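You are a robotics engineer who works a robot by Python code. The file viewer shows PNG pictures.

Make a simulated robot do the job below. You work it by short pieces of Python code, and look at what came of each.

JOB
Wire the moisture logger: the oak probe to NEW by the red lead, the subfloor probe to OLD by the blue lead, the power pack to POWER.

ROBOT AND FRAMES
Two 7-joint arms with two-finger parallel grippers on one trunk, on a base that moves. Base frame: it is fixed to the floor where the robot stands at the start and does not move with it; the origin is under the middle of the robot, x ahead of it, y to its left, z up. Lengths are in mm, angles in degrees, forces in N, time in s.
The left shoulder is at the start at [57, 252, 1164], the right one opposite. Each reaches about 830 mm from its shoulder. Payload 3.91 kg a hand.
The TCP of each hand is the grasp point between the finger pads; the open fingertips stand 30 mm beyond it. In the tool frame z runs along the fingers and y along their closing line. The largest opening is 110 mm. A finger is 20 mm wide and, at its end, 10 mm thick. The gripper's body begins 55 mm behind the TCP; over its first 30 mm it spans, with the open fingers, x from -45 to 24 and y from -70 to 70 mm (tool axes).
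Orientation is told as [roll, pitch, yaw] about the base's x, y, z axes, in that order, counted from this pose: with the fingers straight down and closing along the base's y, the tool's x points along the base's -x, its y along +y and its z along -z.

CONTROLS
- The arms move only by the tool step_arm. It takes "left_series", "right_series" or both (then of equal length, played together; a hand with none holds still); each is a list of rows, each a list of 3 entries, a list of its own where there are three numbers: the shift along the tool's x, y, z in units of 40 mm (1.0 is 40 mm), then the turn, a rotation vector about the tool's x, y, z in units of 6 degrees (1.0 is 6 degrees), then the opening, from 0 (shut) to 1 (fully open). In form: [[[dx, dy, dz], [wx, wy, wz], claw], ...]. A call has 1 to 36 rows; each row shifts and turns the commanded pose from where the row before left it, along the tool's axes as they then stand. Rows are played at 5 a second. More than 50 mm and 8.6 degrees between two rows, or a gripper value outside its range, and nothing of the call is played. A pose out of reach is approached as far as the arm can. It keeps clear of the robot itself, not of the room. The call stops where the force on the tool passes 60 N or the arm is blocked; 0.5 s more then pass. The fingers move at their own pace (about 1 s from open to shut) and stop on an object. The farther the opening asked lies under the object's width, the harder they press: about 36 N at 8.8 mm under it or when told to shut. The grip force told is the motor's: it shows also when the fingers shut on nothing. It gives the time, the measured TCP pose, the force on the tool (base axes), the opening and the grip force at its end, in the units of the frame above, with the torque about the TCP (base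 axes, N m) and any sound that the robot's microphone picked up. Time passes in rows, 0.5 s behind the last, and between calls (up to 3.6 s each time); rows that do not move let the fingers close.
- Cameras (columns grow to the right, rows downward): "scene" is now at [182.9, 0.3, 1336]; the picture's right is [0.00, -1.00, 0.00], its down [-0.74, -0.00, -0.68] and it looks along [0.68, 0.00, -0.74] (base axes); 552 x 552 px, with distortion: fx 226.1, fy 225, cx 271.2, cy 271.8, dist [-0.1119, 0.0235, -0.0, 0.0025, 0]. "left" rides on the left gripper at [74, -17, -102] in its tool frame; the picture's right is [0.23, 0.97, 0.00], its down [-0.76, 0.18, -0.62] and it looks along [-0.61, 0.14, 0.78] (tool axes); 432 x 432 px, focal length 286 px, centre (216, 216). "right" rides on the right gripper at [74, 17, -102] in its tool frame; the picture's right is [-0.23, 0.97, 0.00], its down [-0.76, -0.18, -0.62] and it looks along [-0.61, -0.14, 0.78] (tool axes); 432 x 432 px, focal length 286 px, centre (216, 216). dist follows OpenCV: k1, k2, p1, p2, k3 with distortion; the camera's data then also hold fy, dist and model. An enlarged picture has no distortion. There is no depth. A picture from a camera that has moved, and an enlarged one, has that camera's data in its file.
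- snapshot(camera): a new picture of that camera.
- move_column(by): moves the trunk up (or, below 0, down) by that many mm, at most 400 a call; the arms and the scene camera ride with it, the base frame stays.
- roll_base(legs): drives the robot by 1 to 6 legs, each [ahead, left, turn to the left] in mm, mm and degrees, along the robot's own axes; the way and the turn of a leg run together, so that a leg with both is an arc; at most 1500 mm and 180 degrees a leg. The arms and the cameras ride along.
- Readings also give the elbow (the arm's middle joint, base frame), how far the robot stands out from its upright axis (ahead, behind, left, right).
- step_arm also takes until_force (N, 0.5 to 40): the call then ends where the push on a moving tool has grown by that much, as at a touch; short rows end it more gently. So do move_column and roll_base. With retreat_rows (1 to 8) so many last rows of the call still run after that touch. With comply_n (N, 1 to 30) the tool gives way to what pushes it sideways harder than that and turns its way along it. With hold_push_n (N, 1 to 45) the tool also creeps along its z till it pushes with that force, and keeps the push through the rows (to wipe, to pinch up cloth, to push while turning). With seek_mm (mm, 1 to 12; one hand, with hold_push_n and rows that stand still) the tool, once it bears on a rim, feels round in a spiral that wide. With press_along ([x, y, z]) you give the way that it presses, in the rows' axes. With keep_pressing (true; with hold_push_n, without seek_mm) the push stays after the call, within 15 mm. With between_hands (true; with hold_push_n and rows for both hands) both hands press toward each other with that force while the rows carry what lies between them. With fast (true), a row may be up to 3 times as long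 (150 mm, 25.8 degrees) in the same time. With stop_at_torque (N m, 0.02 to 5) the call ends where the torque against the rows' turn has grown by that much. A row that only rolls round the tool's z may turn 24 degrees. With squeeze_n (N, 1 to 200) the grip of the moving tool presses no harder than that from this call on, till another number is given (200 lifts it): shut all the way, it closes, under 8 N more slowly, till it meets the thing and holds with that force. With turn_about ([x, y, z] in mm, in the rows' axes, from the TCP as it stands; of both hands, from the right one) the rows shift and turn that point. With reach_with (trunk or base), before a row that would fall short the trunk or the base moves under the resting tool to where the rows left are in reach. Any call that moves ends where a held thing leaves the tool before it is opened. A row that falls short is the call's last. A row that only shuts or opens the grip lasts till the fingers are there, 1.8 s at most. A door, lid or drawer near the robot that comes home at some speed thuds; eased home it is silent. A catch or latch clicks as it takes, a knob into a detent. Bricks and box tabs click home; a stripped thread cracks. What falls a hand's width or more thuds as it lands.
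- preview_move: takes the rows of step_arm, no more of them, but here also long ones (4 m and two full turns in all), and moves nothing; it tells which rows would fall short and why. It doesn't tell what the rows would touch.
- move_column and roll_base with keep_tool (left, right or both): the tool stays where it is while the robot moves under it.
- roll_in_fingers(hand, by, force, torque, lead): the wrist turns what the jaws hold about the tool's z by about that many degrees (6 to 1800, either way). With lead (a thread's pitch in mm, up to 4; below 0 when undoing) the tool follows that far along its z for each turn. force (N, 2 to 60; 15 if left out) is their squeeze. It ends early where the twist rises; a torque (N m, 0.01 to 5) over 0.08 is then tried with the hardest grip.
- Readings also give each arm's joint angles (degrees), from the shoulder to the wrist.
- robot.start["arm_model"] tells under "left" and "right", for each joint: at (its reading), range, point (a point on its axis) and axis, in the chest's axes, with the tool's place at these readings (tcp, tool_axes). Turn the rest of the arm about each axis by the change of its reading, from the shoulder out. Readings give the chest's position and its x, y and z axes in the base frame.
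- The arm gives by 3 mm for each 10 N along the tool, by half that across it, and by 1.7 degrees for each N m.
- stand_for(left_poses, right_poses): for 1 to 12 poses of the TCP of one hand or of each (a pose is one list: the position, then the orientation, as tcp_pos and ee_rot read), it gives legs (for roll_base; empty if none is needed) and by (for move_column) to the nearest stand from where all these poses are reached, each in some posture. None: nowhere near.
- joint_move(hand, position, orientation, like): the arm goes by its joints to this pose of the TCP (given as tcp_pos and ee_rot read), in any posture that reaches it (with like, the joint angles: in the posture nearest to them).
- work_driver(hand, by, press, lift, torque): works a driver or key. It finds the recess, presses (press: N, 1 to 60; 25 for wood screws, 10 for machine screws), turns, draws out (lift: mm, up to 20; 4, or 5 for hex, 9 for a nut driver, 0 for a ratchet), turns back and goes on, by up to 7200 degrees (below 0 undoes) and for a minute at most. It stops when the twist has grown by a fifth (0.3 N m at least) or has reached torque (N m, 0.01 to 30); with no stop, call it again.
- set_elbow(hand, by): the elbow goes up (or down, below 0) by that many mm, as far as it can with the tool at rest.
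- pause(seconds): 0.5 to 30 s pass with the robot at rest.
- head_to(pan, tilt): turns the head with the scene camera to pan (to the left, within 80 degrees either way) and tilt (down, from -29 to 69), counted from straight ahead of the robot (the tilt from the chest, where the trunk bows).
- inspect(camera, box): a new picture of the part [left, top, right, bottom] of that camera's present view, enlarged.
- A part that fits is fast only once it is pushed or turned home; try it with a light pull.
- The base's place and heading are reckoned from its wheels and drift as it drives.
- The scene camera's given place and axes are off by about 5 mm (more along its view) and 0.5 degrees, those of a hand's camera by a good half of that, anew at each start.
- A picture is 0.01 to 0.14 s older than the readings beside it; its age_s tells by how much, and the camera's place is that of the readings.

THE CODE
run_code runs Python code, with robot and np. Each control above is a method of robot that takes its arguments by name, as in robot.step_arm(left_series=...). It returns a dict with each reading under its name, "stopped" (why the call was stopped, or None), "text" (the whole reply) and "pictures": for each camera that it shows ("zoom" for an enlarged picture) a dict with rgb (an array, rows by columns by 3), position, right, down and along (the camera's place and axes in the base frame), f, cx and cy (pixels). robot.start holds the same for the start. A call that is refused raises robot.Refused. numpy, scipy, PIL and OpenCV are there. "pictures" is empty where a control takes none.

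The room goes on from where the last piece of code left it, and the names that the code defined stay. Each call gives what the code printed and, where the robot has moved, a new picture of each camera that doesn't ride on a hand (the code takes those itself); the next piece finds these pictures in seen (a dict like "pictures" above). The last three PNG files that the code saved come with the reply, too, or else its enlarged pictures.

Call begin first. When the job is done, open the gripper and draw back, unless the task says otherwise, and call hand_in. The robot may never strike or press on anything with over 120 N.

Request:
begin()

```text
The code runs in /workdir/runs/start0.
time: 0.0
left_tcp_pos: [405.8, 147.6, 1249.7]
left_ee_rot: [0.0, 0.0, -0.1]
left_contact_force: [0.5, 0.5, 0.3]
left_torque: [-0.03, -0.02, 0.03]
left_width: 110.0
left_finger_force: 0.0
left_joint angles: [138.6, 32.7, -71.9, 100.3, -61.4, 115.2, -102.4]
left_elbow: [321.6, 405.5, 1295.5]
right_tcp_pos: [312.1, -191.8, 1211.0]
right_ee_rot: [0.0, 0.0, -0.1]
right_contact_force: [0.3, 0.0, -0.2]
right_torque: [-0.01, -0.01, -0.03]
right_width: 109.8
right_finger_force: 0.0
right_joint angles: [130.8, 43.6, -59.4, 124.4, 126.9, -115.2, 92.8]
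right_elbow: [299.3, -465.2, 1254.8]
trunk travel left (down, up): [-425.0, 89.0]
robot x, y, heading: [2.2, -4.1, -0.0]
stands out: [451.0, 280.0, 481.0, 539.0]
chest position: [39.0, 0.8, 1172.8]
chest axes: [[0.913, 0.0, -0.4079], [0.0, 1.0, 0.0], [0.4079, 0.0, 0.913]]
head pan, tilt: [0.2, 47.5]
at 0 s; pictures: scene
```

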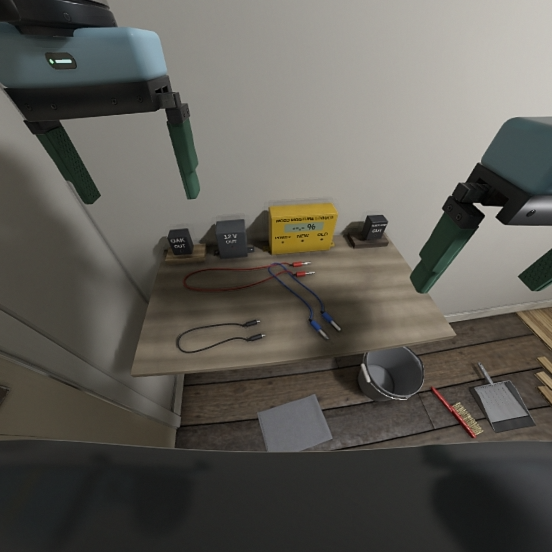

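```python
import json
print({k:v for k,v in robot.start.items() if k not in ('pictures','text')})
print({k:v for k,v in robot.start['pictures']['scene'].items() if k!='rgb'})
a=robot.inspect(camera='scene',box=[150,190,280,320])
b=robot.inspect(camera='scene',box=[260,180,400,320])
c=robot.inspect(camera='scene',box=[160,230,360,380])
print(c['text'])
```

```text
{'stopped': None, 'time': 0.0, 'left_tcp_pos': [405.8, 147.6, 1249.7], 'left_ee_rot': [0.0, 0.0, -0.1], 'left_contact_force': [0.5, 0.5, 0.3], 'left_torque': [-0.03, -0.02, 0.03], 'left_width': 110.0, 'left_finger_force': 0.0, 'left_joint angles': [138.6, 32.7, -71.9, 100.3, -61.4, 115.2, -102.4], 'left_elbow': [321.6, 405.5, 1295.5], 'right_tcp_pos': [312.1, -191.8, 1211.0], 'right_ee_rot': [0.0, 0.0, -0.1], 'right_contact_force': [0.3, 0.0, -0.2], 'right_torque': [-0.01, -0.01, -0.03], 'right_width': 109.8, 'right_finger_force': 0.0, 'right_joint angles': [130.8, 43.6, -59.4, 124.4, 126.9, -115.2, 92.8], 'right_elbow': [299.3, -465.2, 1254.8], 'trunk travel left (down, up)': [-425.0, 89.0], 'robot x, y, heading': [2.2, -4.1, -0.0], 'stands out': [451.0, 280.0, 481.0, 539.0], 'chest position': [39.0, 0.8, 1172.8], 'chest axes': [[0.913, 0.0, -0.4079], [0.0, 1.0, 0.0], [0.4079, 0.0, 0.913]], 'head pan, tilt': [0.2, 47.5], 'arm_model': {'left': {'at': [138.63, 32.68, -71.88, 100.29, -61.44, 115.16, -102.42], 'range': [[-66.0, 170.0], [-23.0, 147.0], [-147.0, 147.0], [2.0, 144.0], [-164.0, 164.0], [-115.0, 115.0], [-172.0, 172.0]], 'point': [[20.0, 182.0, 0.0], [20.0, 252.0, 0.0], [75.5, 305.9, 63.1], [208.3, 407.7, 228.0], [225.7, 332.5, 295.8], [226.7, 147.9, 393.6], [249.2, 147.9, 343.4]], 'axis': [[0.0, -1.0, 0.0], [-0.7505, 0.0, 0.6609], [-0.5563, -0.5399, -0.6317], [0.8242, -0.2618, -0.5021], [-0.0046, 0.8836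, -0.4683], [0.8914, 0.2158, 0.3986], [-0.4083, 0.0005, 0.9129]], 'slides': [False, False, False, False, False, False, False], 'tcp': [304.3, 147.8, 220.2], 'tool_axes': [[-0.9129, -0.0008, -0.4083], [-0.0006, 1.0, -0.0008], [0.4083, -0.0005, -0.9129]]}, 'right': {'at': [130.77, 43.64, -59.38, 124.45, 126.93, -115.16, 92.79], 'range': [[-66.0, 170.0], [-23.0, 147.0], [-147.0, 147.0], [2.0, 144.0], [-164.0, 164.0], [-115.0, 115.0], [-172.0, 172.0]], 'point': [[20.0, -182.0, 0.0], [20.0, -252.0, 0.0], [74.7, -320.9, 47.2], [205.9, -463.0, 180.5], [200.5, -380.6, 241.7], [155.9, -191.8, 319.1], [178.4, -191.8, 268.9]], 'axis': [[0.0, -1.0, 0.0], [0.653, 0.0, -0.7574], [0.5481, -0.6901, 0.4726], [-0.8282, -0.3686, 0.4223], [-0.2134, 0.904, 0.3706], [0.9119, 0.0481, 0.4076], [0.4081, 0.0002, -0.913]], 'slides': [False, False, False, False, False, False, False], 'tcp': [233.5, -191.8, 145.7], 'tool_axes': [[-0.913, 0.0005, -0.4081], [0.0004, 1.0, 0.0004], [0.4081, 0.0002, -0.913]]}}}
{'position': array([1.829e+02, 3.000e-01, 1.336e+03]), 'right': array([ 0.0043, -1.    ,  0.    ]), 'down': array([-0.7374, -0.0031, -0.6754]), 'along': array([ 0.6754,  0.0029, -0.7374]), 'f': 226.1, 'cx': 271.2, 'cy': 271.8, 'fy': 225.0, 'dist': array([-0.1119,  0.0235, -0.    ,  0.0025,  0.    ]), 'model': 'radial', 'age_s': 0.108}
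2.62 times; it has an f, cx and cy of its own
at 0 s; pictures: 002_zoom.png, 003_zoom.png, 004_zoom.png
```

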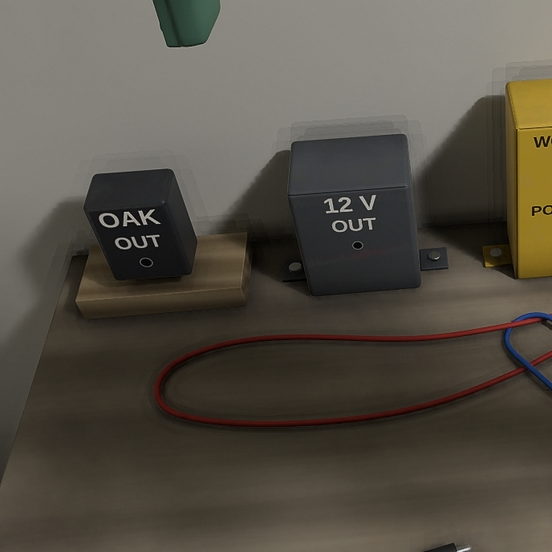

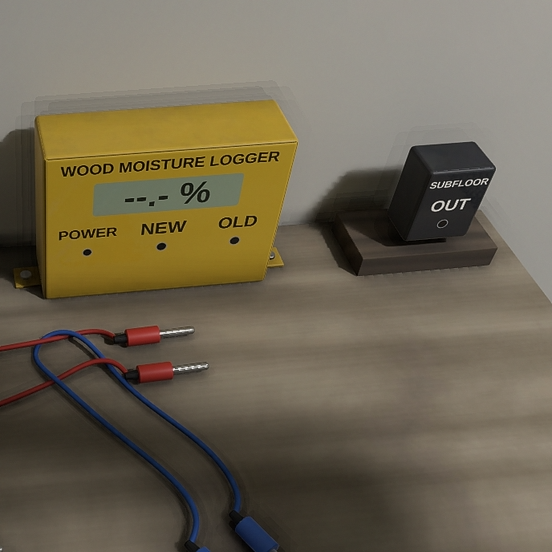

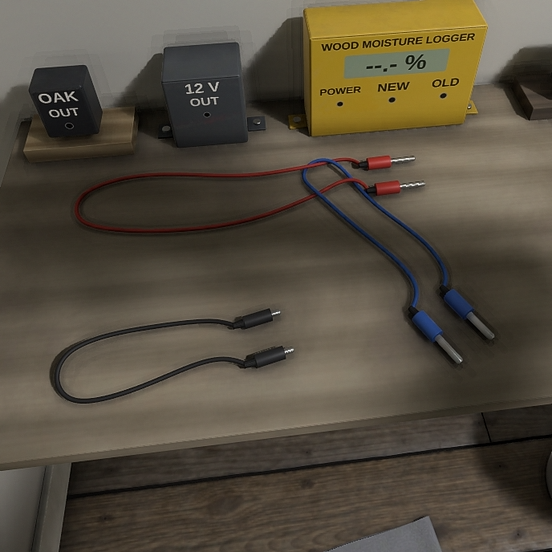

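```python
import numpy as np, cv2
from PIL import Image, ImageDraw
from scipy.spatial.transform import Rotation as Rot
np.set_printoptions(precision=2,suppress=True,linewidth=160)
R0=np.diag([-1.,1,-1])
def rpy2R(r): return Rot.from_euler('xyz',r,degrees=True).as_matrix()@R0
def R2rpy(R): return Rot.from_matrix(R@R0.T).as_euler('xyz',degrees=True)
def ray(p,u,v):
    fy=p.get('fy',p['f'])
    if p.get('dist') is not None and np.any(np.array(p['dist'])!=0):
        K=np.array([[p['f'],0,p['cx']],[0,fy,p['cy']],[0,0,1.]])
        x,y=cv2.undistortPointsIter(np.array([[[u,v]]],float),K,np.array(p['dist'],float),None,None,(3,100,1e-9))[0,0]
    else:
        x=(u-p['cx'])/p['f']; y=(v-p['cy'])/fy
    d=np.array(p['along'])+x*np.array(p['right'])+y*np.array(p['down'])
    return np.array(p['position'],float),d/np.linalg.norm(d)
def onz(p,u,v,z):
    o,d=ray(p,u,v); return o+d*(z-o[2])/d[2]
def onplane(p,u,v,q,n):
    o,d=ray(p,u,v); return o+d*np.dot(np.array(q)-o,n)/np.dot(d,n)
def proj(p,X):
    X=np.array(X,float)-p['position']
    c=np.array([X@p['right'],X@p['down'],X@p['along']])
    x,y=c[0]/c[2],c[1]/c[2]
    if p.get('dist') is not None:
        k1,k2,p1,p2,k3=p['dist']; r2=x*x+y*y; f=1+k1*r2+k2*r2*r2+k3*r2**3
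        x,y=x*f+2*p1*x*y+p2*(r2+2*x*x),y*f+p1*(r2+2*y*y)+2*p2*x*y
    return np.array([p['f']*x+p['cx'],p.get('fy',p['f'])*y+p['cy']])
def tri(obs):
    A=np.zeros((3,3));b=np.zeros(3);rs=[]
    for p,u,v in obs:
        o,d=ray(p,u,v); M=np.eye(3)-np.outer(d,d); A+=M;b+=M@o; rs.append((o,M))
    X=np.linalg.solve(A,b)
    return X,np.array([np.linalg.norm(M@(X-o)) for o,M in rs])
def save(p,name,scale=1):
    im=Image.fromarray(np.asarray(p['rgb'] if isinstance(p,dict) else p).astype(np.uint8))
    if scale!=1: im=im.resize((int(im.width*scale),int(im.height*scale)),Image.BICUBIC)
    im.save(name)
def snap(c): 
    r=robot.snapshot(camera=c); return r['pictures'][c]
def zoom(c,box):
    r=robot.inspect(camera=c,box=[int(round(x)) for x in box]); return r['pictures']['zoom']
Z0=[a['pictures']['zoom'],b['pictures']['zoom'],c['pictures']['zoom']]
print({k:v for k,v in Z0[0].items() if k!='rgb'})
r=robot.snapshot(camera='left'); print(r['text']); print(r.keys())
L0=r['pictures']['left']; Rr0=snap('right')
print({k:v for k,v in L0.items() if k!='rgb'})
save(L0,'l.png',2); save(Rr0,'r.png',2)
```

```text
{'position': array([ 182.9,    0.3, 1336. ]), 'right': array([ 0., -1.,  0.]), 'down': array([-0.74, -0.  , -0.68]), 'along': array([ 0.68,  0.  , -0.74]), 'f': 911.5, 'cx': 515.6, 'cy': 348.6, 'age_s': 0.108}
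taken
dict_keys(['stopped', 'text', 'taken', 'pictures'])
{'position': array([ 331.7,  129.2, 1351.2]), 'right': array([-0.23,  0.97, -0.  ]), 'down': array([0.76, 0.18, 0.62]), 'along': array([ 0.61,  0.14, -0.78]), 'f': 286.1, 'cx': 216.0, 'cy': 216.0, 'age_s': 0.13}
at 0 s; pictures: l.png, r.png
```

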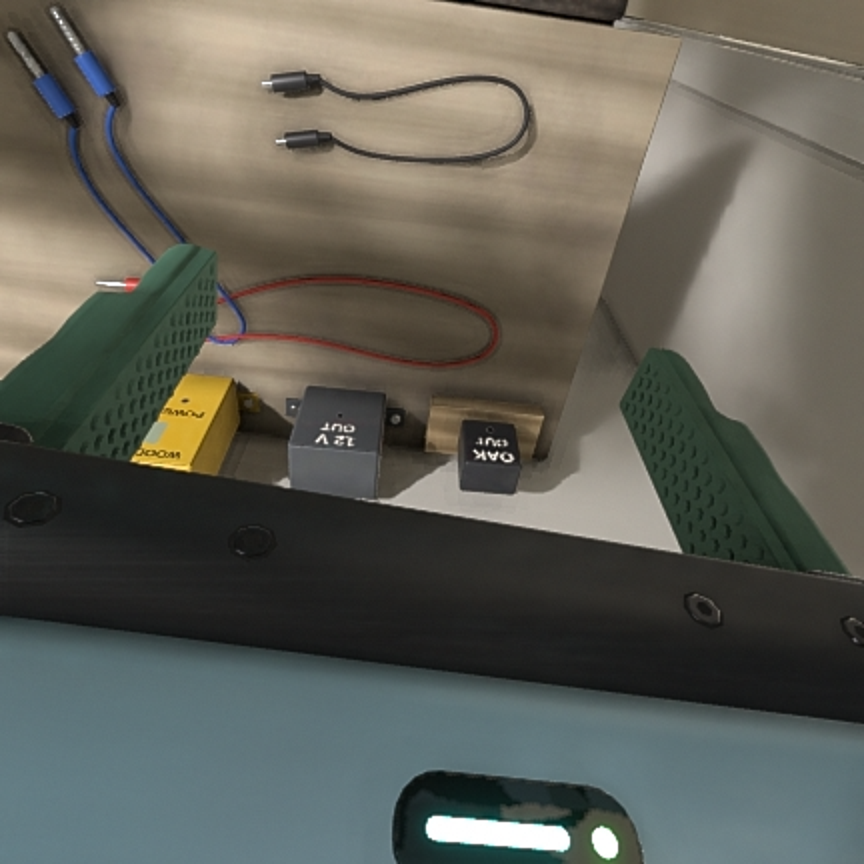

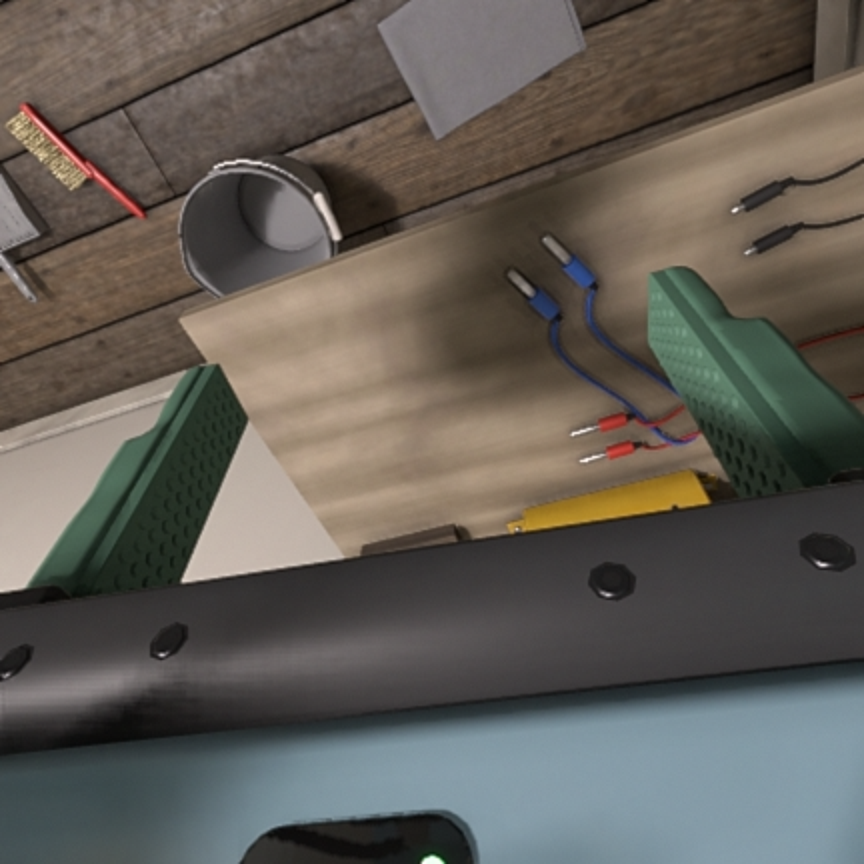

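```python
S0=robot.start['pictures']['scene']
def h(p,u,v): return (p,(u-.5)/2,(v-.5)/2)
pts={'blue1tip':[(Z0[2],459,361),h(L0,55,8),h(Rr0,546,239)],
'blue2tip':[(Z0[2],492,338),h(L0,10,33),h(Rr0,510,272)],
'blkN':[(Z0[2],293,350),h(L0,262,83),h(Rr0,732,211)],
'blkF':[(Z0[2],280,312),h(L0,276,141),h(Rr0,745,253)],
'redN':[(Z0[2],424,184),h(L0,97,284),h(Rr0,571,433)],
'redF':[(Z0[2],414,158),h(Rr0,580,461)],
'oak':[(Z0[0],146,262),h(L0,490,430)],
'12v':[(Z0[0],357,245),h(L0,340,416)],
'POWER':[(Z0[1],87,252),h(L0,185,400),h(Rr0,675,506)],
'cornerL':[(S0,131,374),h(L0,681,39)],
'cornerR':[(S0,456,335),h(Rr0,179,319)],
}
for k,o in pts.items(): print(k,*tri(o))
```

```text
blue1tip [ 411.87 -123.66  861.84] [1.76 4.4  4.16]
blue2tip [ 432.95 -155.79  862.95] [1.68 3.25 3.23]
blkN [423.63  17.78 859.87] [2.42 3.15 4.02]
blkF [460.44  30.45 860.54] [2.51 2.99 3.95]
redN [ 617.42 -120.76  860.06] [1.37 2.04 2.58]
redF [ 656.73 -115.05  861.89] [1.86 1.86]
oak [669.48 267.63 895.57] [0.04 0.04]
12v [683.05 117.16 900.39] [0.03 0.03]
POWER [697.68 -31.03 904.89] [0.7  2.6  3.12]
cornerL [326.98 313.08 840.48] [2.19 2.19]
cornerR [ 413.8  -444.05  859.7 ] [0.81 0.81]
at 0 s; pictures: none, as the robot has not moved
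```

```python
ST=dict(robot.start)
def upd(r):
    for k,v in r.items():
        if k not in('pictures','text'): ST[k]=v
    return r
def pose(hn): return np.array(ST[hn+'_tcp_pos'],float), rpy2R(ST[hn+'_ee_rot'])
GR={'left':1.0,'right':1.0}
def mkrows(p0,Ra,p1,Rb,g,step=30,astep=6,n=None):
    rv=Rot.from_matrix(Ra.T@Rb).as_rotvec(degrees=True)
    if n is None: n=int(max(1,np.ceil(np.linalg.norm(p1-p0)/step),np.ceil(np.linalg.norm(rv)/astep)))
    rows=[];R=Ra
    for i in range(n):
        d=R.T@(p1-p0)/n
        rows.append([(d/40).tolist(),(rv/n/6).tolist(),float(g)])
        R=R@Rot.from_rotvec(rv/n,degrees=True).as_matrix()
    return rows
def brief(r,hs=('left','right')):
    s='t=%.1f stopped=%s'%(r.get('time',-1),r.get('stopped'))
    for hn in hs:
        s+='\n %s p=%s rot=%s F=%s T=%s w=%s gf=%s\n    q=%s elb=%s'%(hn,r.get(hn+'_tcp_pos'),r.get(hn+'_ee_rot'),r.get(hn+'_contact_force'),r.get(hn+'_torque'),r.get(hn+'_width'),r.get(hn+'_finger_force'),r.get(hn+'_joint angles'),r.get(hn+'_elbow'))
    ex={k:v for k,v in r.items() if k not in robot.start and k not in('pictures','text')}
    if ex: s+='\n extra '+str(ex)
    print(s)
def path_rows(hn,wps,g,step,astep):
    p,R=pose(hn);rows=[]
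    for (p1,R1) in wps:
        p1=p if p1 is None else np.array(p1,float)
        R1=R if R1 is None else (np.array(R1) if np.shape(R1)==(3,3) else rpy2R(R1))
        rows+=mkrows(p,R,p1,R1,g,step,astep); p,R=p1,R1
    return rows
def go(hn,p1=None,R1=None,g=None,step=30,astep=6,wps=None,quiet=False,**kw):
    if g is not None: GR[hn]=g
    rows=path_rows(hn,wps or [(p1,R1)],GR[hn],step,astep)
    while rows:
        r=upd(robot.step_arm(**{hn+'_series':rows[:36]},**kw)); rows=rows[36:]
        if r['stopped']: break
    if not quiet: brief(r,(hn,))
    return r
def prev(hn,wps,step=60,astep=15):
    rows=path_rows(hn,wps,GR[hn],step,astep)
    r=robot.preview_move(**{hn+'_series':rows}); print(len(rows),'rows:',r['text']); return r
def ori(yaw,tilt,roll=0): return rpy2R([roll,-tilt,yaw])
print(ori(0,30))
z=zoom('scene',[255,240,325,310])
z=zoom('scene',[295,295,355,355])
z=zoom('scene',[225,300,285,360])
prev('left',[([500,150,1050],ori(6,30))])
prev('right',[([500,-250,1050],ori(6,30))])
```

```text
[[-0.87  0.    0.5 ]
 [ 0.    1.    0.  ]
 [-0.5   0.   -0.87]]
4 rows: every row is in reach
5 rows: every row is in reach
at 0 s; pictures: scene, 007_zoom.png, 008_zoom.png, 009_zoom.png
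```

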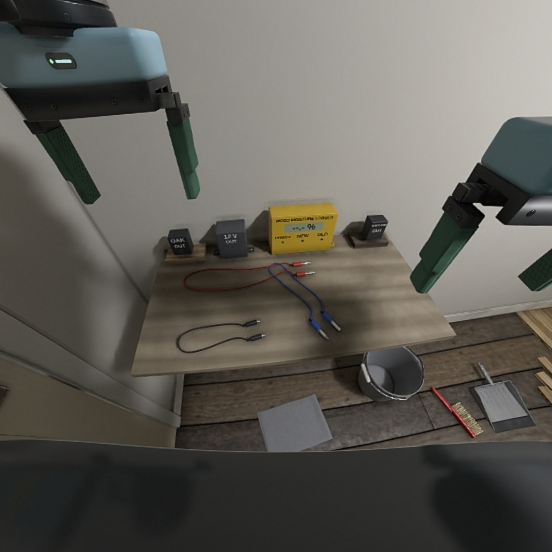

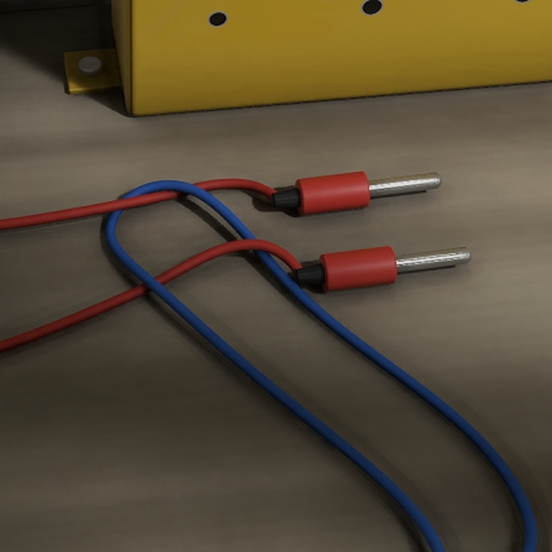

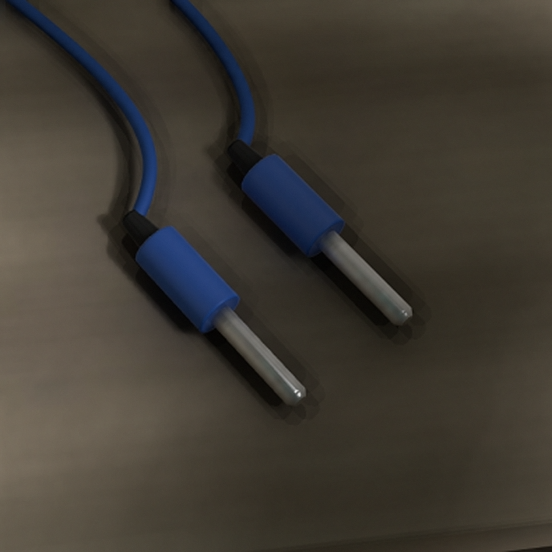

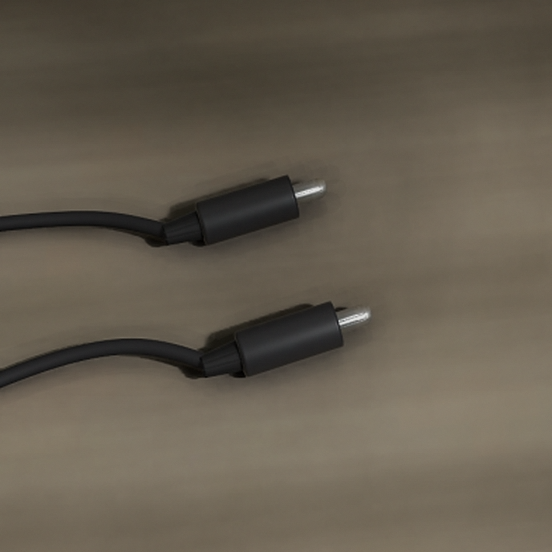

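```python
go('left',[540,200,1000],ori(6,25))
go('right',[560,-230,1000],ori(6,25))
L1=snap('left');R1=snap('right')
save(L1,'l.png',2); save(R1,'r.png',2)
```

```text
t=2.2 stopped=stopped in row 6 (left hand): the arm was blocked (forearm on something outside); the commanded pose is now the measured one
 left p=[465.9, 157.7, 1136.8] rot=[0.3, -11.5, 2.2] F=[0.8, -0.6, -0.2] T=[-0.01, 0.02, 0.01] w=110.0 gf=0.0
    q=[137.1, 38.7, -89.3, 110.2, -79.1, 94.9, -105.8] elb=[313.8, 437.1, 1271.1]
 extra {"left joints allow a turn about the tool's z of": [60.0, -290.0], 'the left forearm leant on something, up to 50 N': '', 'hardest press of base, trunk or arm so far': '48 N', 'stops so far': 1, 'stopped in row 6 (left hand)': 'the arm was blocked (forearm on something outside); the commanded pose is now the measured one'}
t=5.3 stopped=None
 right p=[557.2, -231.1, 998.5] rot=[-0.2, -25.1, 6.1] F=[0.2, 0.0, -0.3] T=[0.0, 0.0, 0.01] w=109.8 gf=0.1
    q=[112.5, 49.7, -87.4, 108.7, 69.4, -77.0, 54.9] elb=[291.8, -488.6, 1162.1]
 extra {"right joints allow a turn about the tool's z of": [120.0, -230.0], 'the left forearm leant on something, up to 8 N': '', 'hardest press of base, trunk or arm so far': '48 N', 'stops so far': 1}
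at 5 s; hardest press of base, trunk or arm so far: 48 N; pictures: scene, l.png, r.png
```

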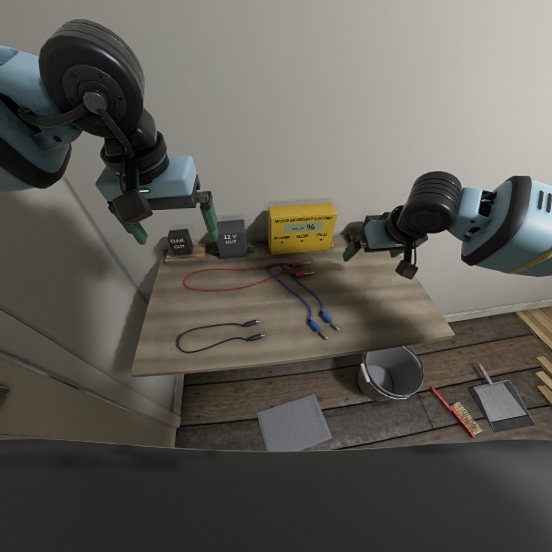

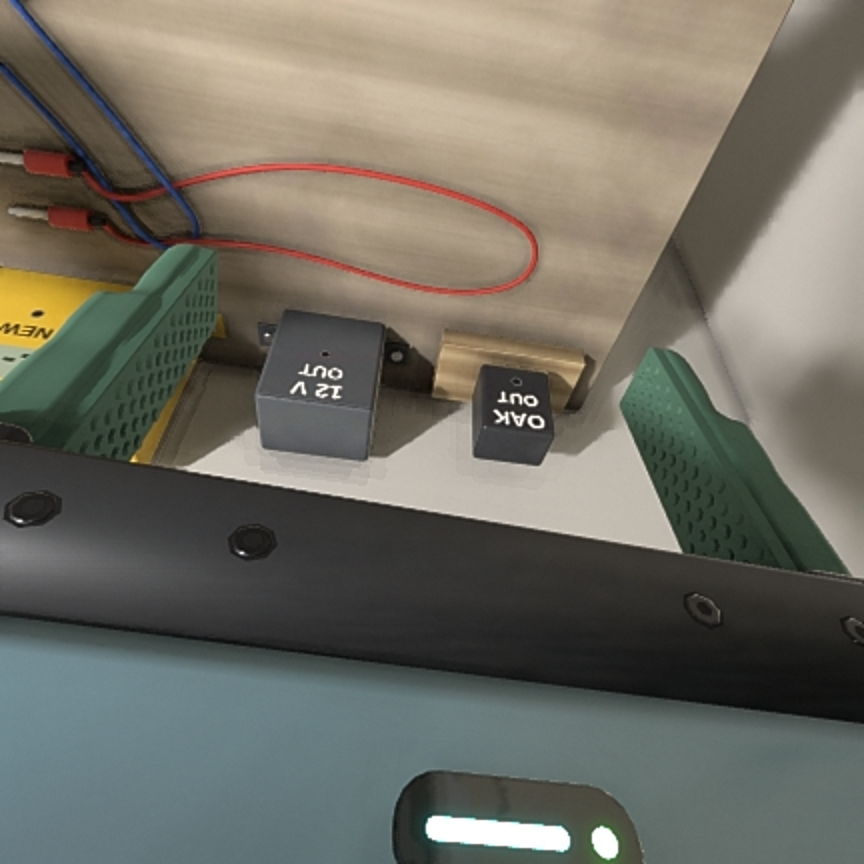

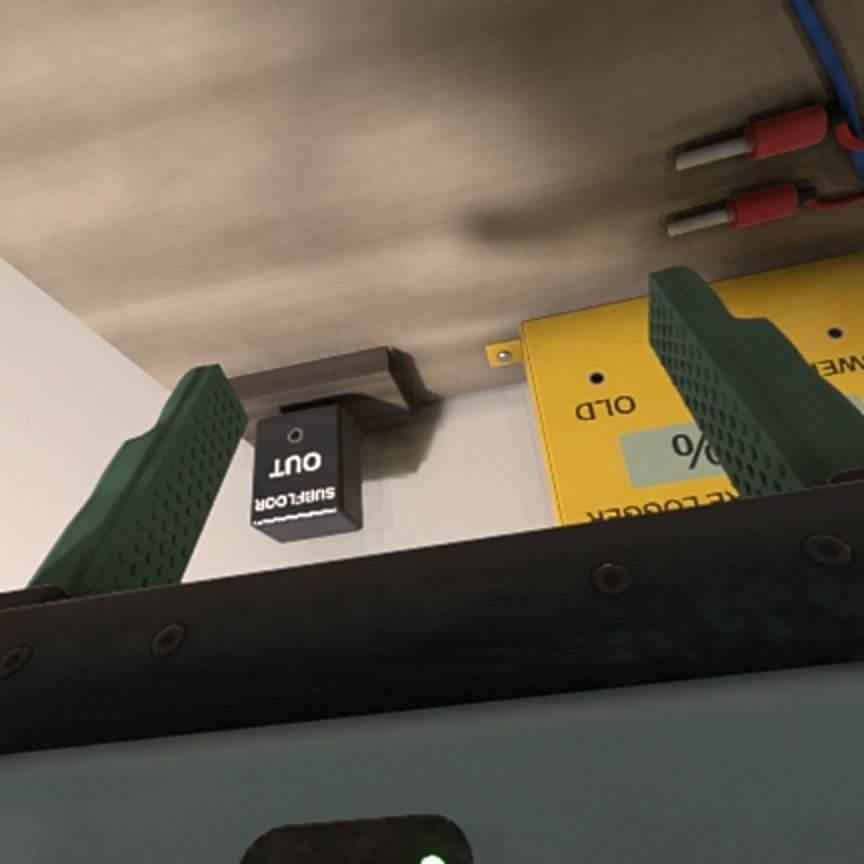

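```python
r=go('left',[425,140,1210],[0,-4,0.5],step=15)
print(r['text'])
r=upd(robot.head_to(pan=55,tilt=25)); SL=r['pictures']['scene']; save(SL,'s1.png',1.5)
r=upd(robot.head_to(pan=80,tilt=50)); SL2=r['pictures']['scene']; save(SL2,'s2.png',1.5)
r=upd(robot.head_to(pan=-70,tilt=45)); SR=r['pictures']['scene']; save(SR,'s3.png',1.5)
r=upd(robot.head_to(pan=0,tilt=47.5))
```

```text
t=7.5 stopped=None
 left p=[424.7, 140.7, 1209.4] rot=[0.2, -4.0, 0.8] F=[0.3, 0.0, 0.0] T=[0.0, 0.01, 0.0] w=110.0 gf=0.1
    q=[141.9, 34.8, -83.4, 104.6, -65.3, 104.2, -105.1] elb=[309.1, 417.3, 1305.7]
 extra {"left joints allow a turn about the tool's z of": [70.0, -290.0], 'hardest press of base, trunk or arm so far': '48 N', 'stops so far': 1}
time: 7.5
left_tcp_pos: [424.7, 140.7, 1209.4]
left_ee_rot: [0.2, -4.0, 0.8]
left_contact_force: [0.3, 0.0, 0.0]
left_torque: [0.0, 0.01, 0.0]
left_width: 110.0
left_finger_force: 0.1
left_joint angles: [141.9, 34.8, -83.4, 104.6, -65.3, 104.2, -105.1]
left_elbow: [309.1, 417.3, 1305.7]
right_tcp_pos: [557.4, -230.8, 998.9]
right_ee_rot: [-0.2, -25.1, 6.1]
right_contact_force: [-0.3, 0.6, 0.1]
right_torque: [0.01, -0.02, -0.02]
right_width: 109.8
right_finger_force: 0.1
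right_joint angles: [112.5, 49.5, -87.3, 108.6, 69.4, -77.0, 54.9]
right_elbow: [296.7, -488.9, 1162.3]
left joints allow a turn about the tool's z of: [70.0, -290.0]
trunk travel left (down, up): [-424.0, 91.0]
robot x, y, heading: [0.0, -1.4, -0.3]
stands out: [586.0, 280.0, 483.0, 553.0]
chest position: [38.2, 0.8, 1174.2]
chest axes: [[0.9145, -0.0012, -0.4047], [0.0013, 1.0, 0.0], [0.4047, -0.0005, 0.9145]]
head pan, tilt: [0.2, 47.5]
hardest press of base, trunk or arm so far: 48 N
stops so far: 1
Traceback (most recent call last):
  File "code6", line 4, in <module>
    r=upd(robot.head_to(pan=55,tilt=25)); SL=r['pictures']['scene']; save(SL,'s1.png',1.5)
                                             ~~~~~~~~~~~~~^^^^^^^^^
KeyError: 'scene'
at 9 s; hardest press of base, trunk or arm so far: 48 N; pictures: scene
```

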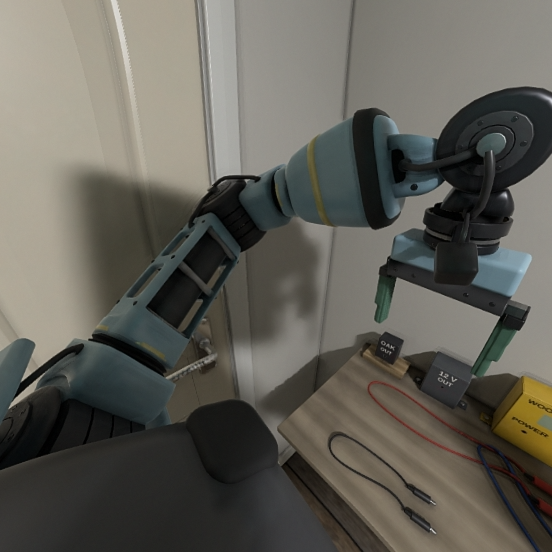

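```python
SL=snap('scene')
r=upd(robot.head_to(pan=80,tilt=50)); SL2=snap('scene'); save(SL2,'s2.png',1.5)
r=upd(robot.head_to(pan=-70,tilt=55)); SR=snap('scene'); save(SR,'s3.png',1.5)
r=upd(robot.head_to(pan=0,tilt=47.5))
```

```text
at 15 s; hardest press of base, trunk or arm so far: 48 N; pictures: scene, s2.png, s3.png
```

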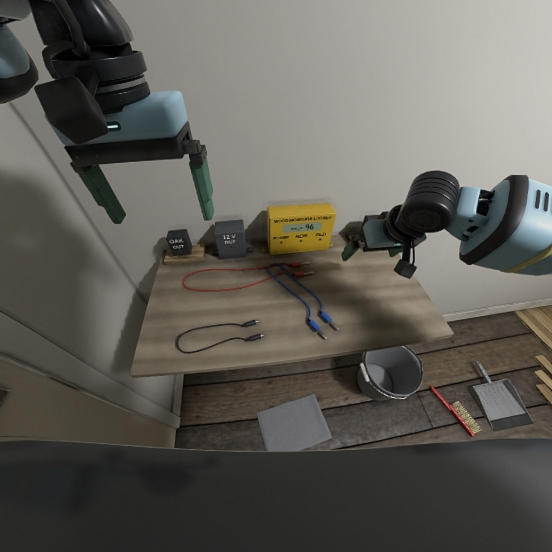

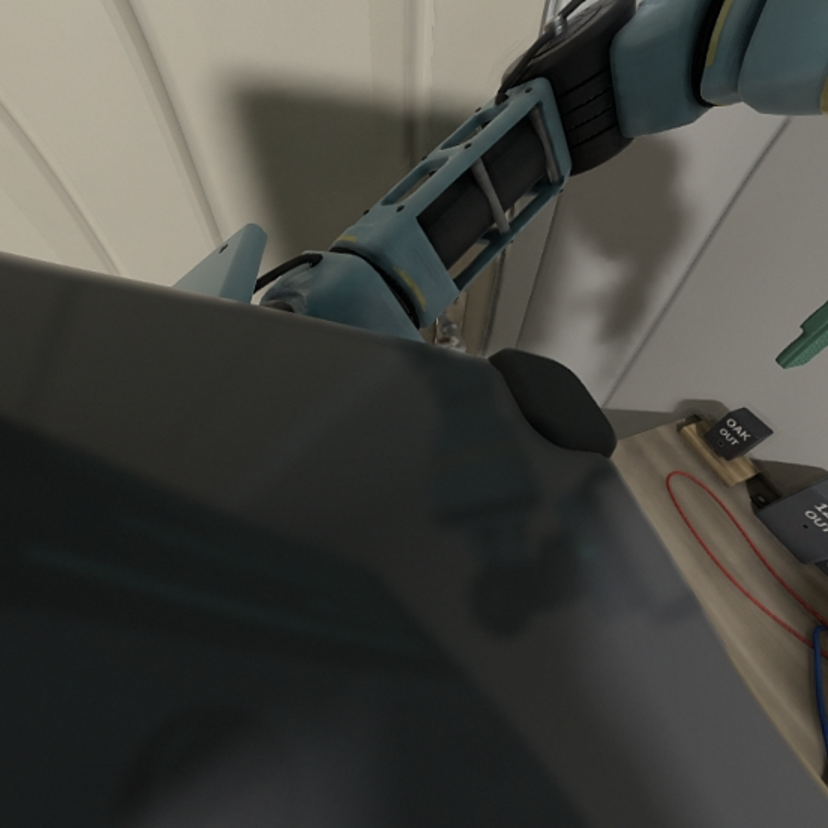

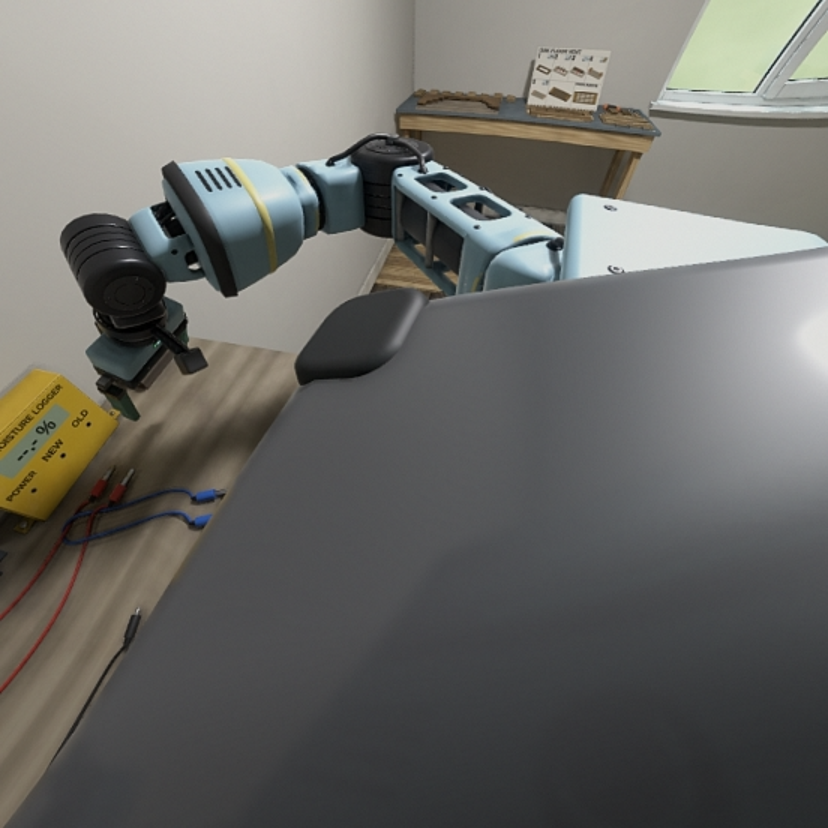

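```python
for n,(u,v) in {'bucket':(385,385),'mat_near':(295,450),'brush':(475,435),'pan':(495,432)}.items(): print(n,onz(S0,u,v,0))
prev('right',[([450,-330,1080],ori(0,0)),([330,-420,1080],ori(0,-25))])
r=go('right',wps=[([450,-330,1080],ori(0,0)),([330,-420,1080],ori(0,-25))],step=25)
R2=snap('right'); save(R2,'r.png',2)
for uv in [(0,0),(431,0),(216,0),(216,216),(0,216),(431,216)]: print(uv,onz(R2,*uv,0))
```

```text
bucket [ 531.42 -644.06    0.  ]
mat_near [ 232.3  -112.56    0.  ]
brush [  259.06 -1050.09    -0.  ]
pan [  267.97 -1166.08     0.  ]
6 rows: every row is in reach
t=18.3 stopped=None
 right p=[330.7, -418.7, 1080.0] rot=[0.5, 24.9, 0.1] F=[1.1, 0.6, -0.7] T=[0.01, 0.0, -0.01] w=109.8 gf=0.1
    q=[151.9, 76.8, -117.7, 113.4, 117.0, -115.2, 39.2] elb=[144.3, -573.1, 1217.7]
 extra {"right joints allow a turn about the tool's z of": [130.0, -210.0], 'hardest press of base, trunk or arm so far': '48 N', 'stops so far': 1}
(0, 0) [ -419.35 -1219.57     0.  ]
(431, 0) [-32.06 322.78   0.  ]
(216, 0) [-213.92 -401.49    0.  ]
(216, 216) [ 583.5 -570.     0. ]
(0, 216) [  395.85 -1568.29     0.  ]
(431, 216) [745.95 294.23   0.  ]
at 18 s; hardest press of base, trunk or arm so far: 48 N; pictures: scene, r.png
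```

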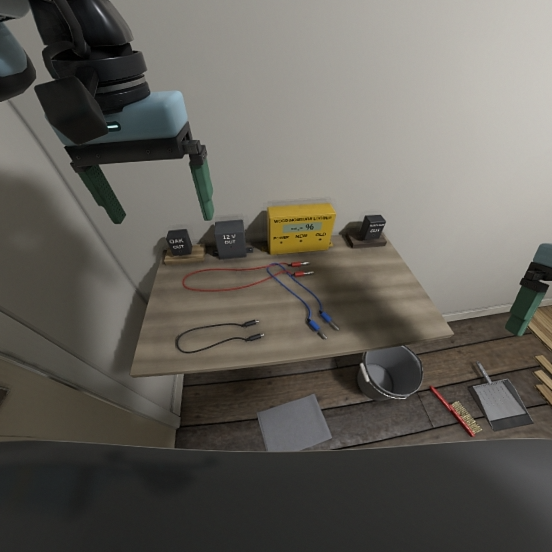

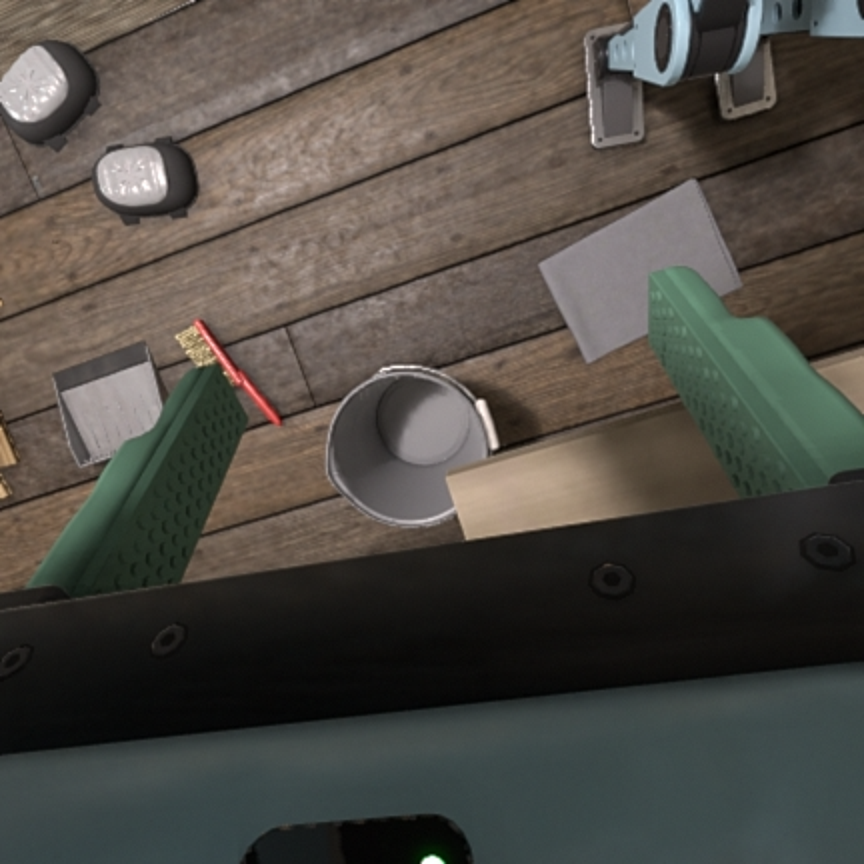

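```python
r=go('right',[430,-300,1120],ori(0,10),step=25)
r=upd(robot.roll_base(legs=[[15,-180,0],[0,0,6.5]])); print(r['text'])
```

```text
t=20.3 stopped=None
 right p=[430.6, -298.6, 1120.3] rot=[-0.4, -10.0, 0.3] F=[-0.2, 0.8, -0.1] T=[0.0, 0.0, 0.02] w=109.8 gf=0.1
    q=[150.6, 62.5, -105.7, 119.8, 104.0, -91.3, 55.4] elb=[206.9, -536.1, 1260.9]
 extra {"right joints allow a turn about the tool's z of": [120.0, -230.0], 'hardest press of base, trunk or arm so far': '48 N', 'stops so far': 1}
time: 23.3
left_tcp_pos: [420.4, 12.8, 1209.9]
left_ee_rot: [0.2, -4.0, 7.7]
left_contact_force: [0.2, 0.8, 0.3]
left_torque: [0.02, 0.0, 0.0]
left_width: 110.0
left_finger_force: 0.1
left_joint angles: [143.5, 34.8, -84.2, 104.4, -64.5, 103.9, -105.4]
left_elbow: [272.8, 271.8, 1305.9]
right_tcp_pos: [478.1, -424.6, 1120.0]
right_ee_rot: [-0.4, -10.0, 7.1]
right_contact_force: [0.5, 0.8, 0.7]
right_torque: [-0.04, -0.01, -0.01]
right_width: 109.8
right_finger_force: 0.1
right_joint angles: [150.6, 62.5, -105.7, 119.7, 104.0, -91.3, 55.3]
right_elbow: [282.4, -683.9, 1258.9]
trunk travel left (down, up): [-423.0, 91.0]
robot x, y, heading: [15.3, -182.5, 6.8]
stands out: [466.0, 281.0, 482.0, 606.0]
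chest position: [54.5, -174.5, 1169.8]
chest axes: [[0.905, 0.1077, -0.4116], [-0.118, 0.993, 0.0002], [0.4087, 0.0484, 0.9114]]
head pan, tilt: [0.0, 47.5]
hardest press of base, trunk or arm so far: 48 N
stops so far: 1
at 23 s; hardest press of base, trunk or arm so far: 48 N; pictures: scene
```

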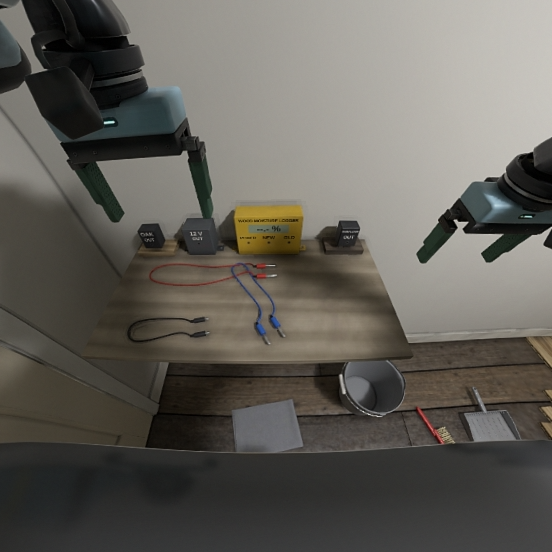

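```python
def wallgap():
    e=ST['left_elbow']; return 437+(e[0]-314)*0.114-e[1]
def go(hn,p1=None,R1=None,g=None,step=30,astep=6,wps=None,quiet=False,chunk=None,**kw):
    if g is not None: GR[hn]=g
    rows=path_rows(hn,wps or [(p1,R1)],GR[hn],step,astep)
    while rows:
        n=chunk or 36
        if hn=='left' and chunk is None and not kw:
            n=int(np.clip((wallgap()-25)/12,2,36))
        g0=wallgap()
        r=upd(robot.step_arm(**{hn+'_series':rows[:n]},**kw)); rows=rows[n:]
        if r['stopped']: 
            if not kw.get('until_force'): brief(r,(hn,)); raise RuntimeError('stopped: '+str(r['stopped']))
            break
        if hn=='left' and wallgap()<40 and wallgap()<g0-1:
            brief(r,(hn,)); raise RuntimeError('elbow near wall')
    if not quiet: brief(r,(hn,)); 
    if not quiet and hn=='left': print('   wall gap',round(wallgap()))
    return r
YAW=6.5
go('left',[540,60,1000],ori(YAW,25))
go('right',[560,-250,1000],ori(YAW,25))
L2=snap('left');R2=snap('right');S2=snap('scene')
save(L2,'l.png',2); save(R2,'r.png',2)
```

```text
t=25.5 stopped=None
 left p=[539.6, 61.2, 998.4] rot=[0.1, -24.8, 6.3] F=[0.3, 0.1, 0.2] T=[-0.04, 0.0, 0.03] w=110.0 gf=0.0
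    q=[123.8, 40.8, -99.6, 109.6, -108.3, 75.6, -108.3] elb=[286.7, 300.9, 1199.2]
 extra {"left joints allow a turn about the tool's z of": [60.0, -310.0], 'hardest press of base, trunk or arm so far': '48 N', 'stops so far': 1}
   wall gap 133
t=27.6 stopped=None
 right p=[559.4, -248.7, 1001.2] rot=[0.2, -25.0, 6.5] F=[-0.3, 0.6, -0.1] T=[0.0, -0.02, 0.01] w=109.8 gf=0.0
    q=[133.0, 33.3, -111.2, 111.0, 75.7, -69.2, 81.6] elb=[400.5, -548.3, 1246.5]
 extra {"right joints allow a turn about the tool's z of": [90.0, -250.0], 'hardest press of base, trunk or arm so far': '48 N', 'stops so far': 1}
at 28 s; hardest press of base, trunk or arm so far: 48 N; pictures: scene, l.png, r.png
```

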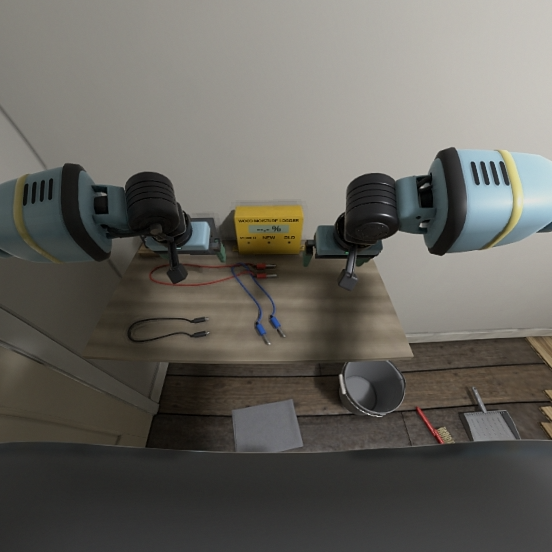

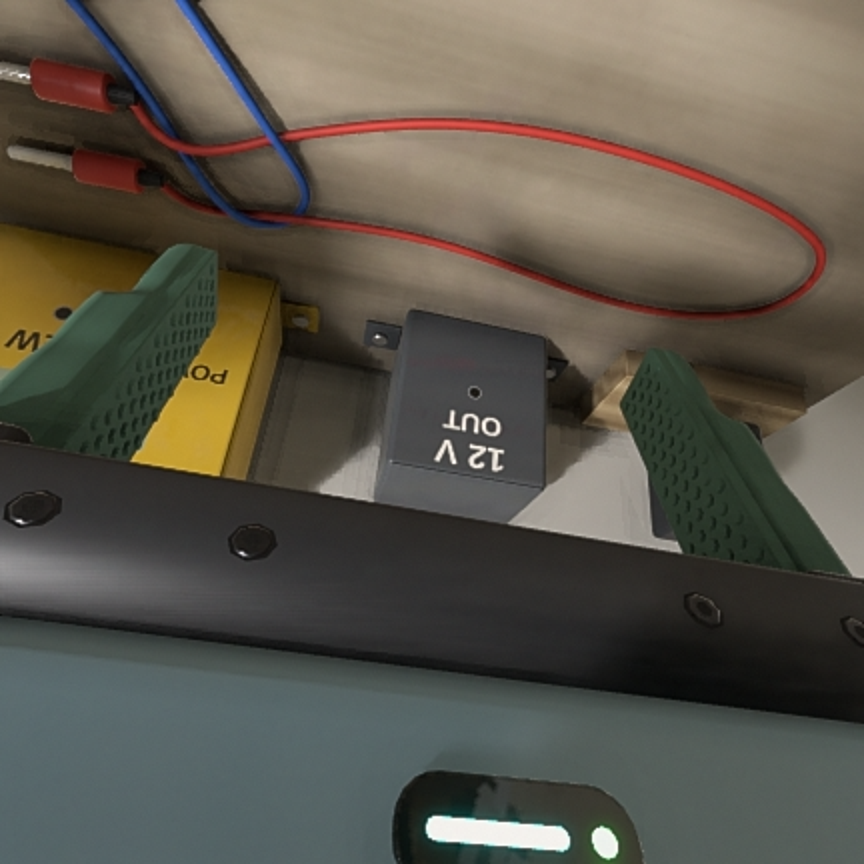

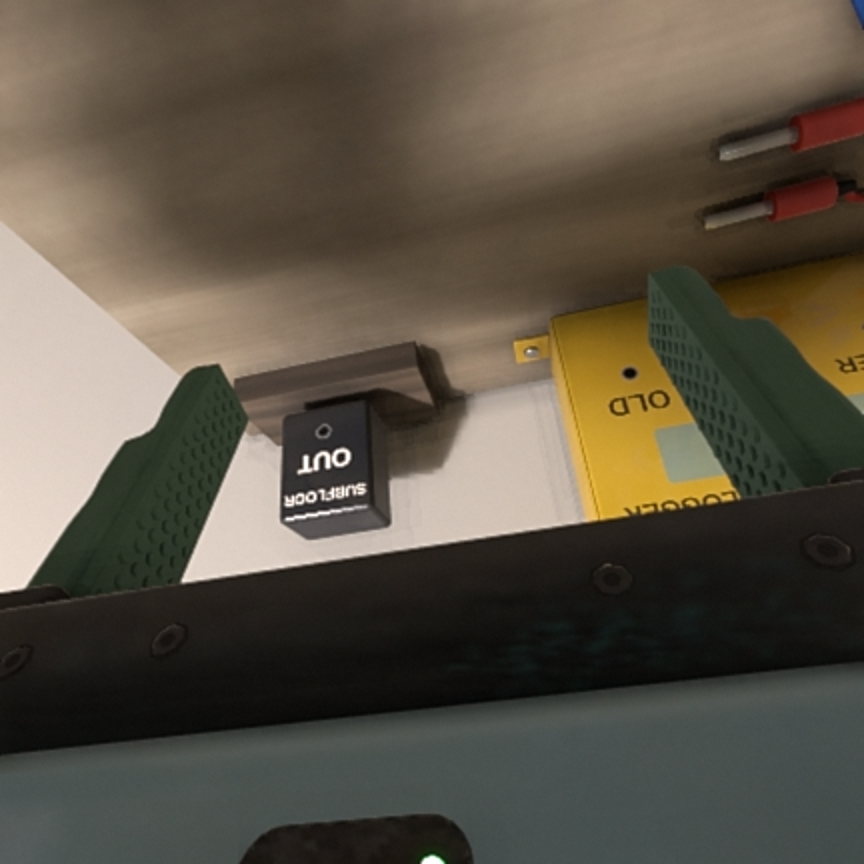

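```python
def zoomat(cam,P,X,half=36):
    u,v=proj(P,X); W=P['rgb'].shape[1]
    u=np.clip(u,half,W-half); v=np.clip(v,half,W-half)
    return zoom(cam,[u-half,v-half,u+half,v+half])
def mosaic(ps,name,cols=3):
    ims=[np.asarray(p['rgb'] if isinstance(p,dict) else p) for p in ps]
    H=max(i.shape[0] for i in ims);W=max(i.shape[1] for i in ims)
    rows=(len(ims)+cols-1)//cols; M=np.zeros((H*rows,W*min(cols,len(ims)),3),np.uint8)
    for k,i in enumerate(ims): M[k//cols*H:k//cols*H+i.shape[0],k%cols*W:k%cols*W+i.shape[1]]=i
    Image.fromarray(M).save(name)
def zbox(cam,u,v,half=36): return zoom(cam,[u-half,v-half,u+half,v+half])
za=zbox('left',237,196); zb=zbox('right',161,215); zc=zbox('right',314,186); zd=zbox('scene',270,240,46)
mosaic([za,zb,zc],'m.png'); save(zd,'s.png')
for z in (za,zb,zc,zd): print(z['rgb'].shape,z['f'],z['cx'],z['cy'])
```

```text
(432, 432, 3) 1716.4 90.0 336.0
(432, 432, 3) 1716.4 546.0 222.0
(432, 432, 3) 1716.4 -372.0 396.0
(552, 552, 3) 1326.2 284.0 467.7
at 28 s; hardest press of base, trunk or arm so far: 48 N; pictures: m.png, s.png
```

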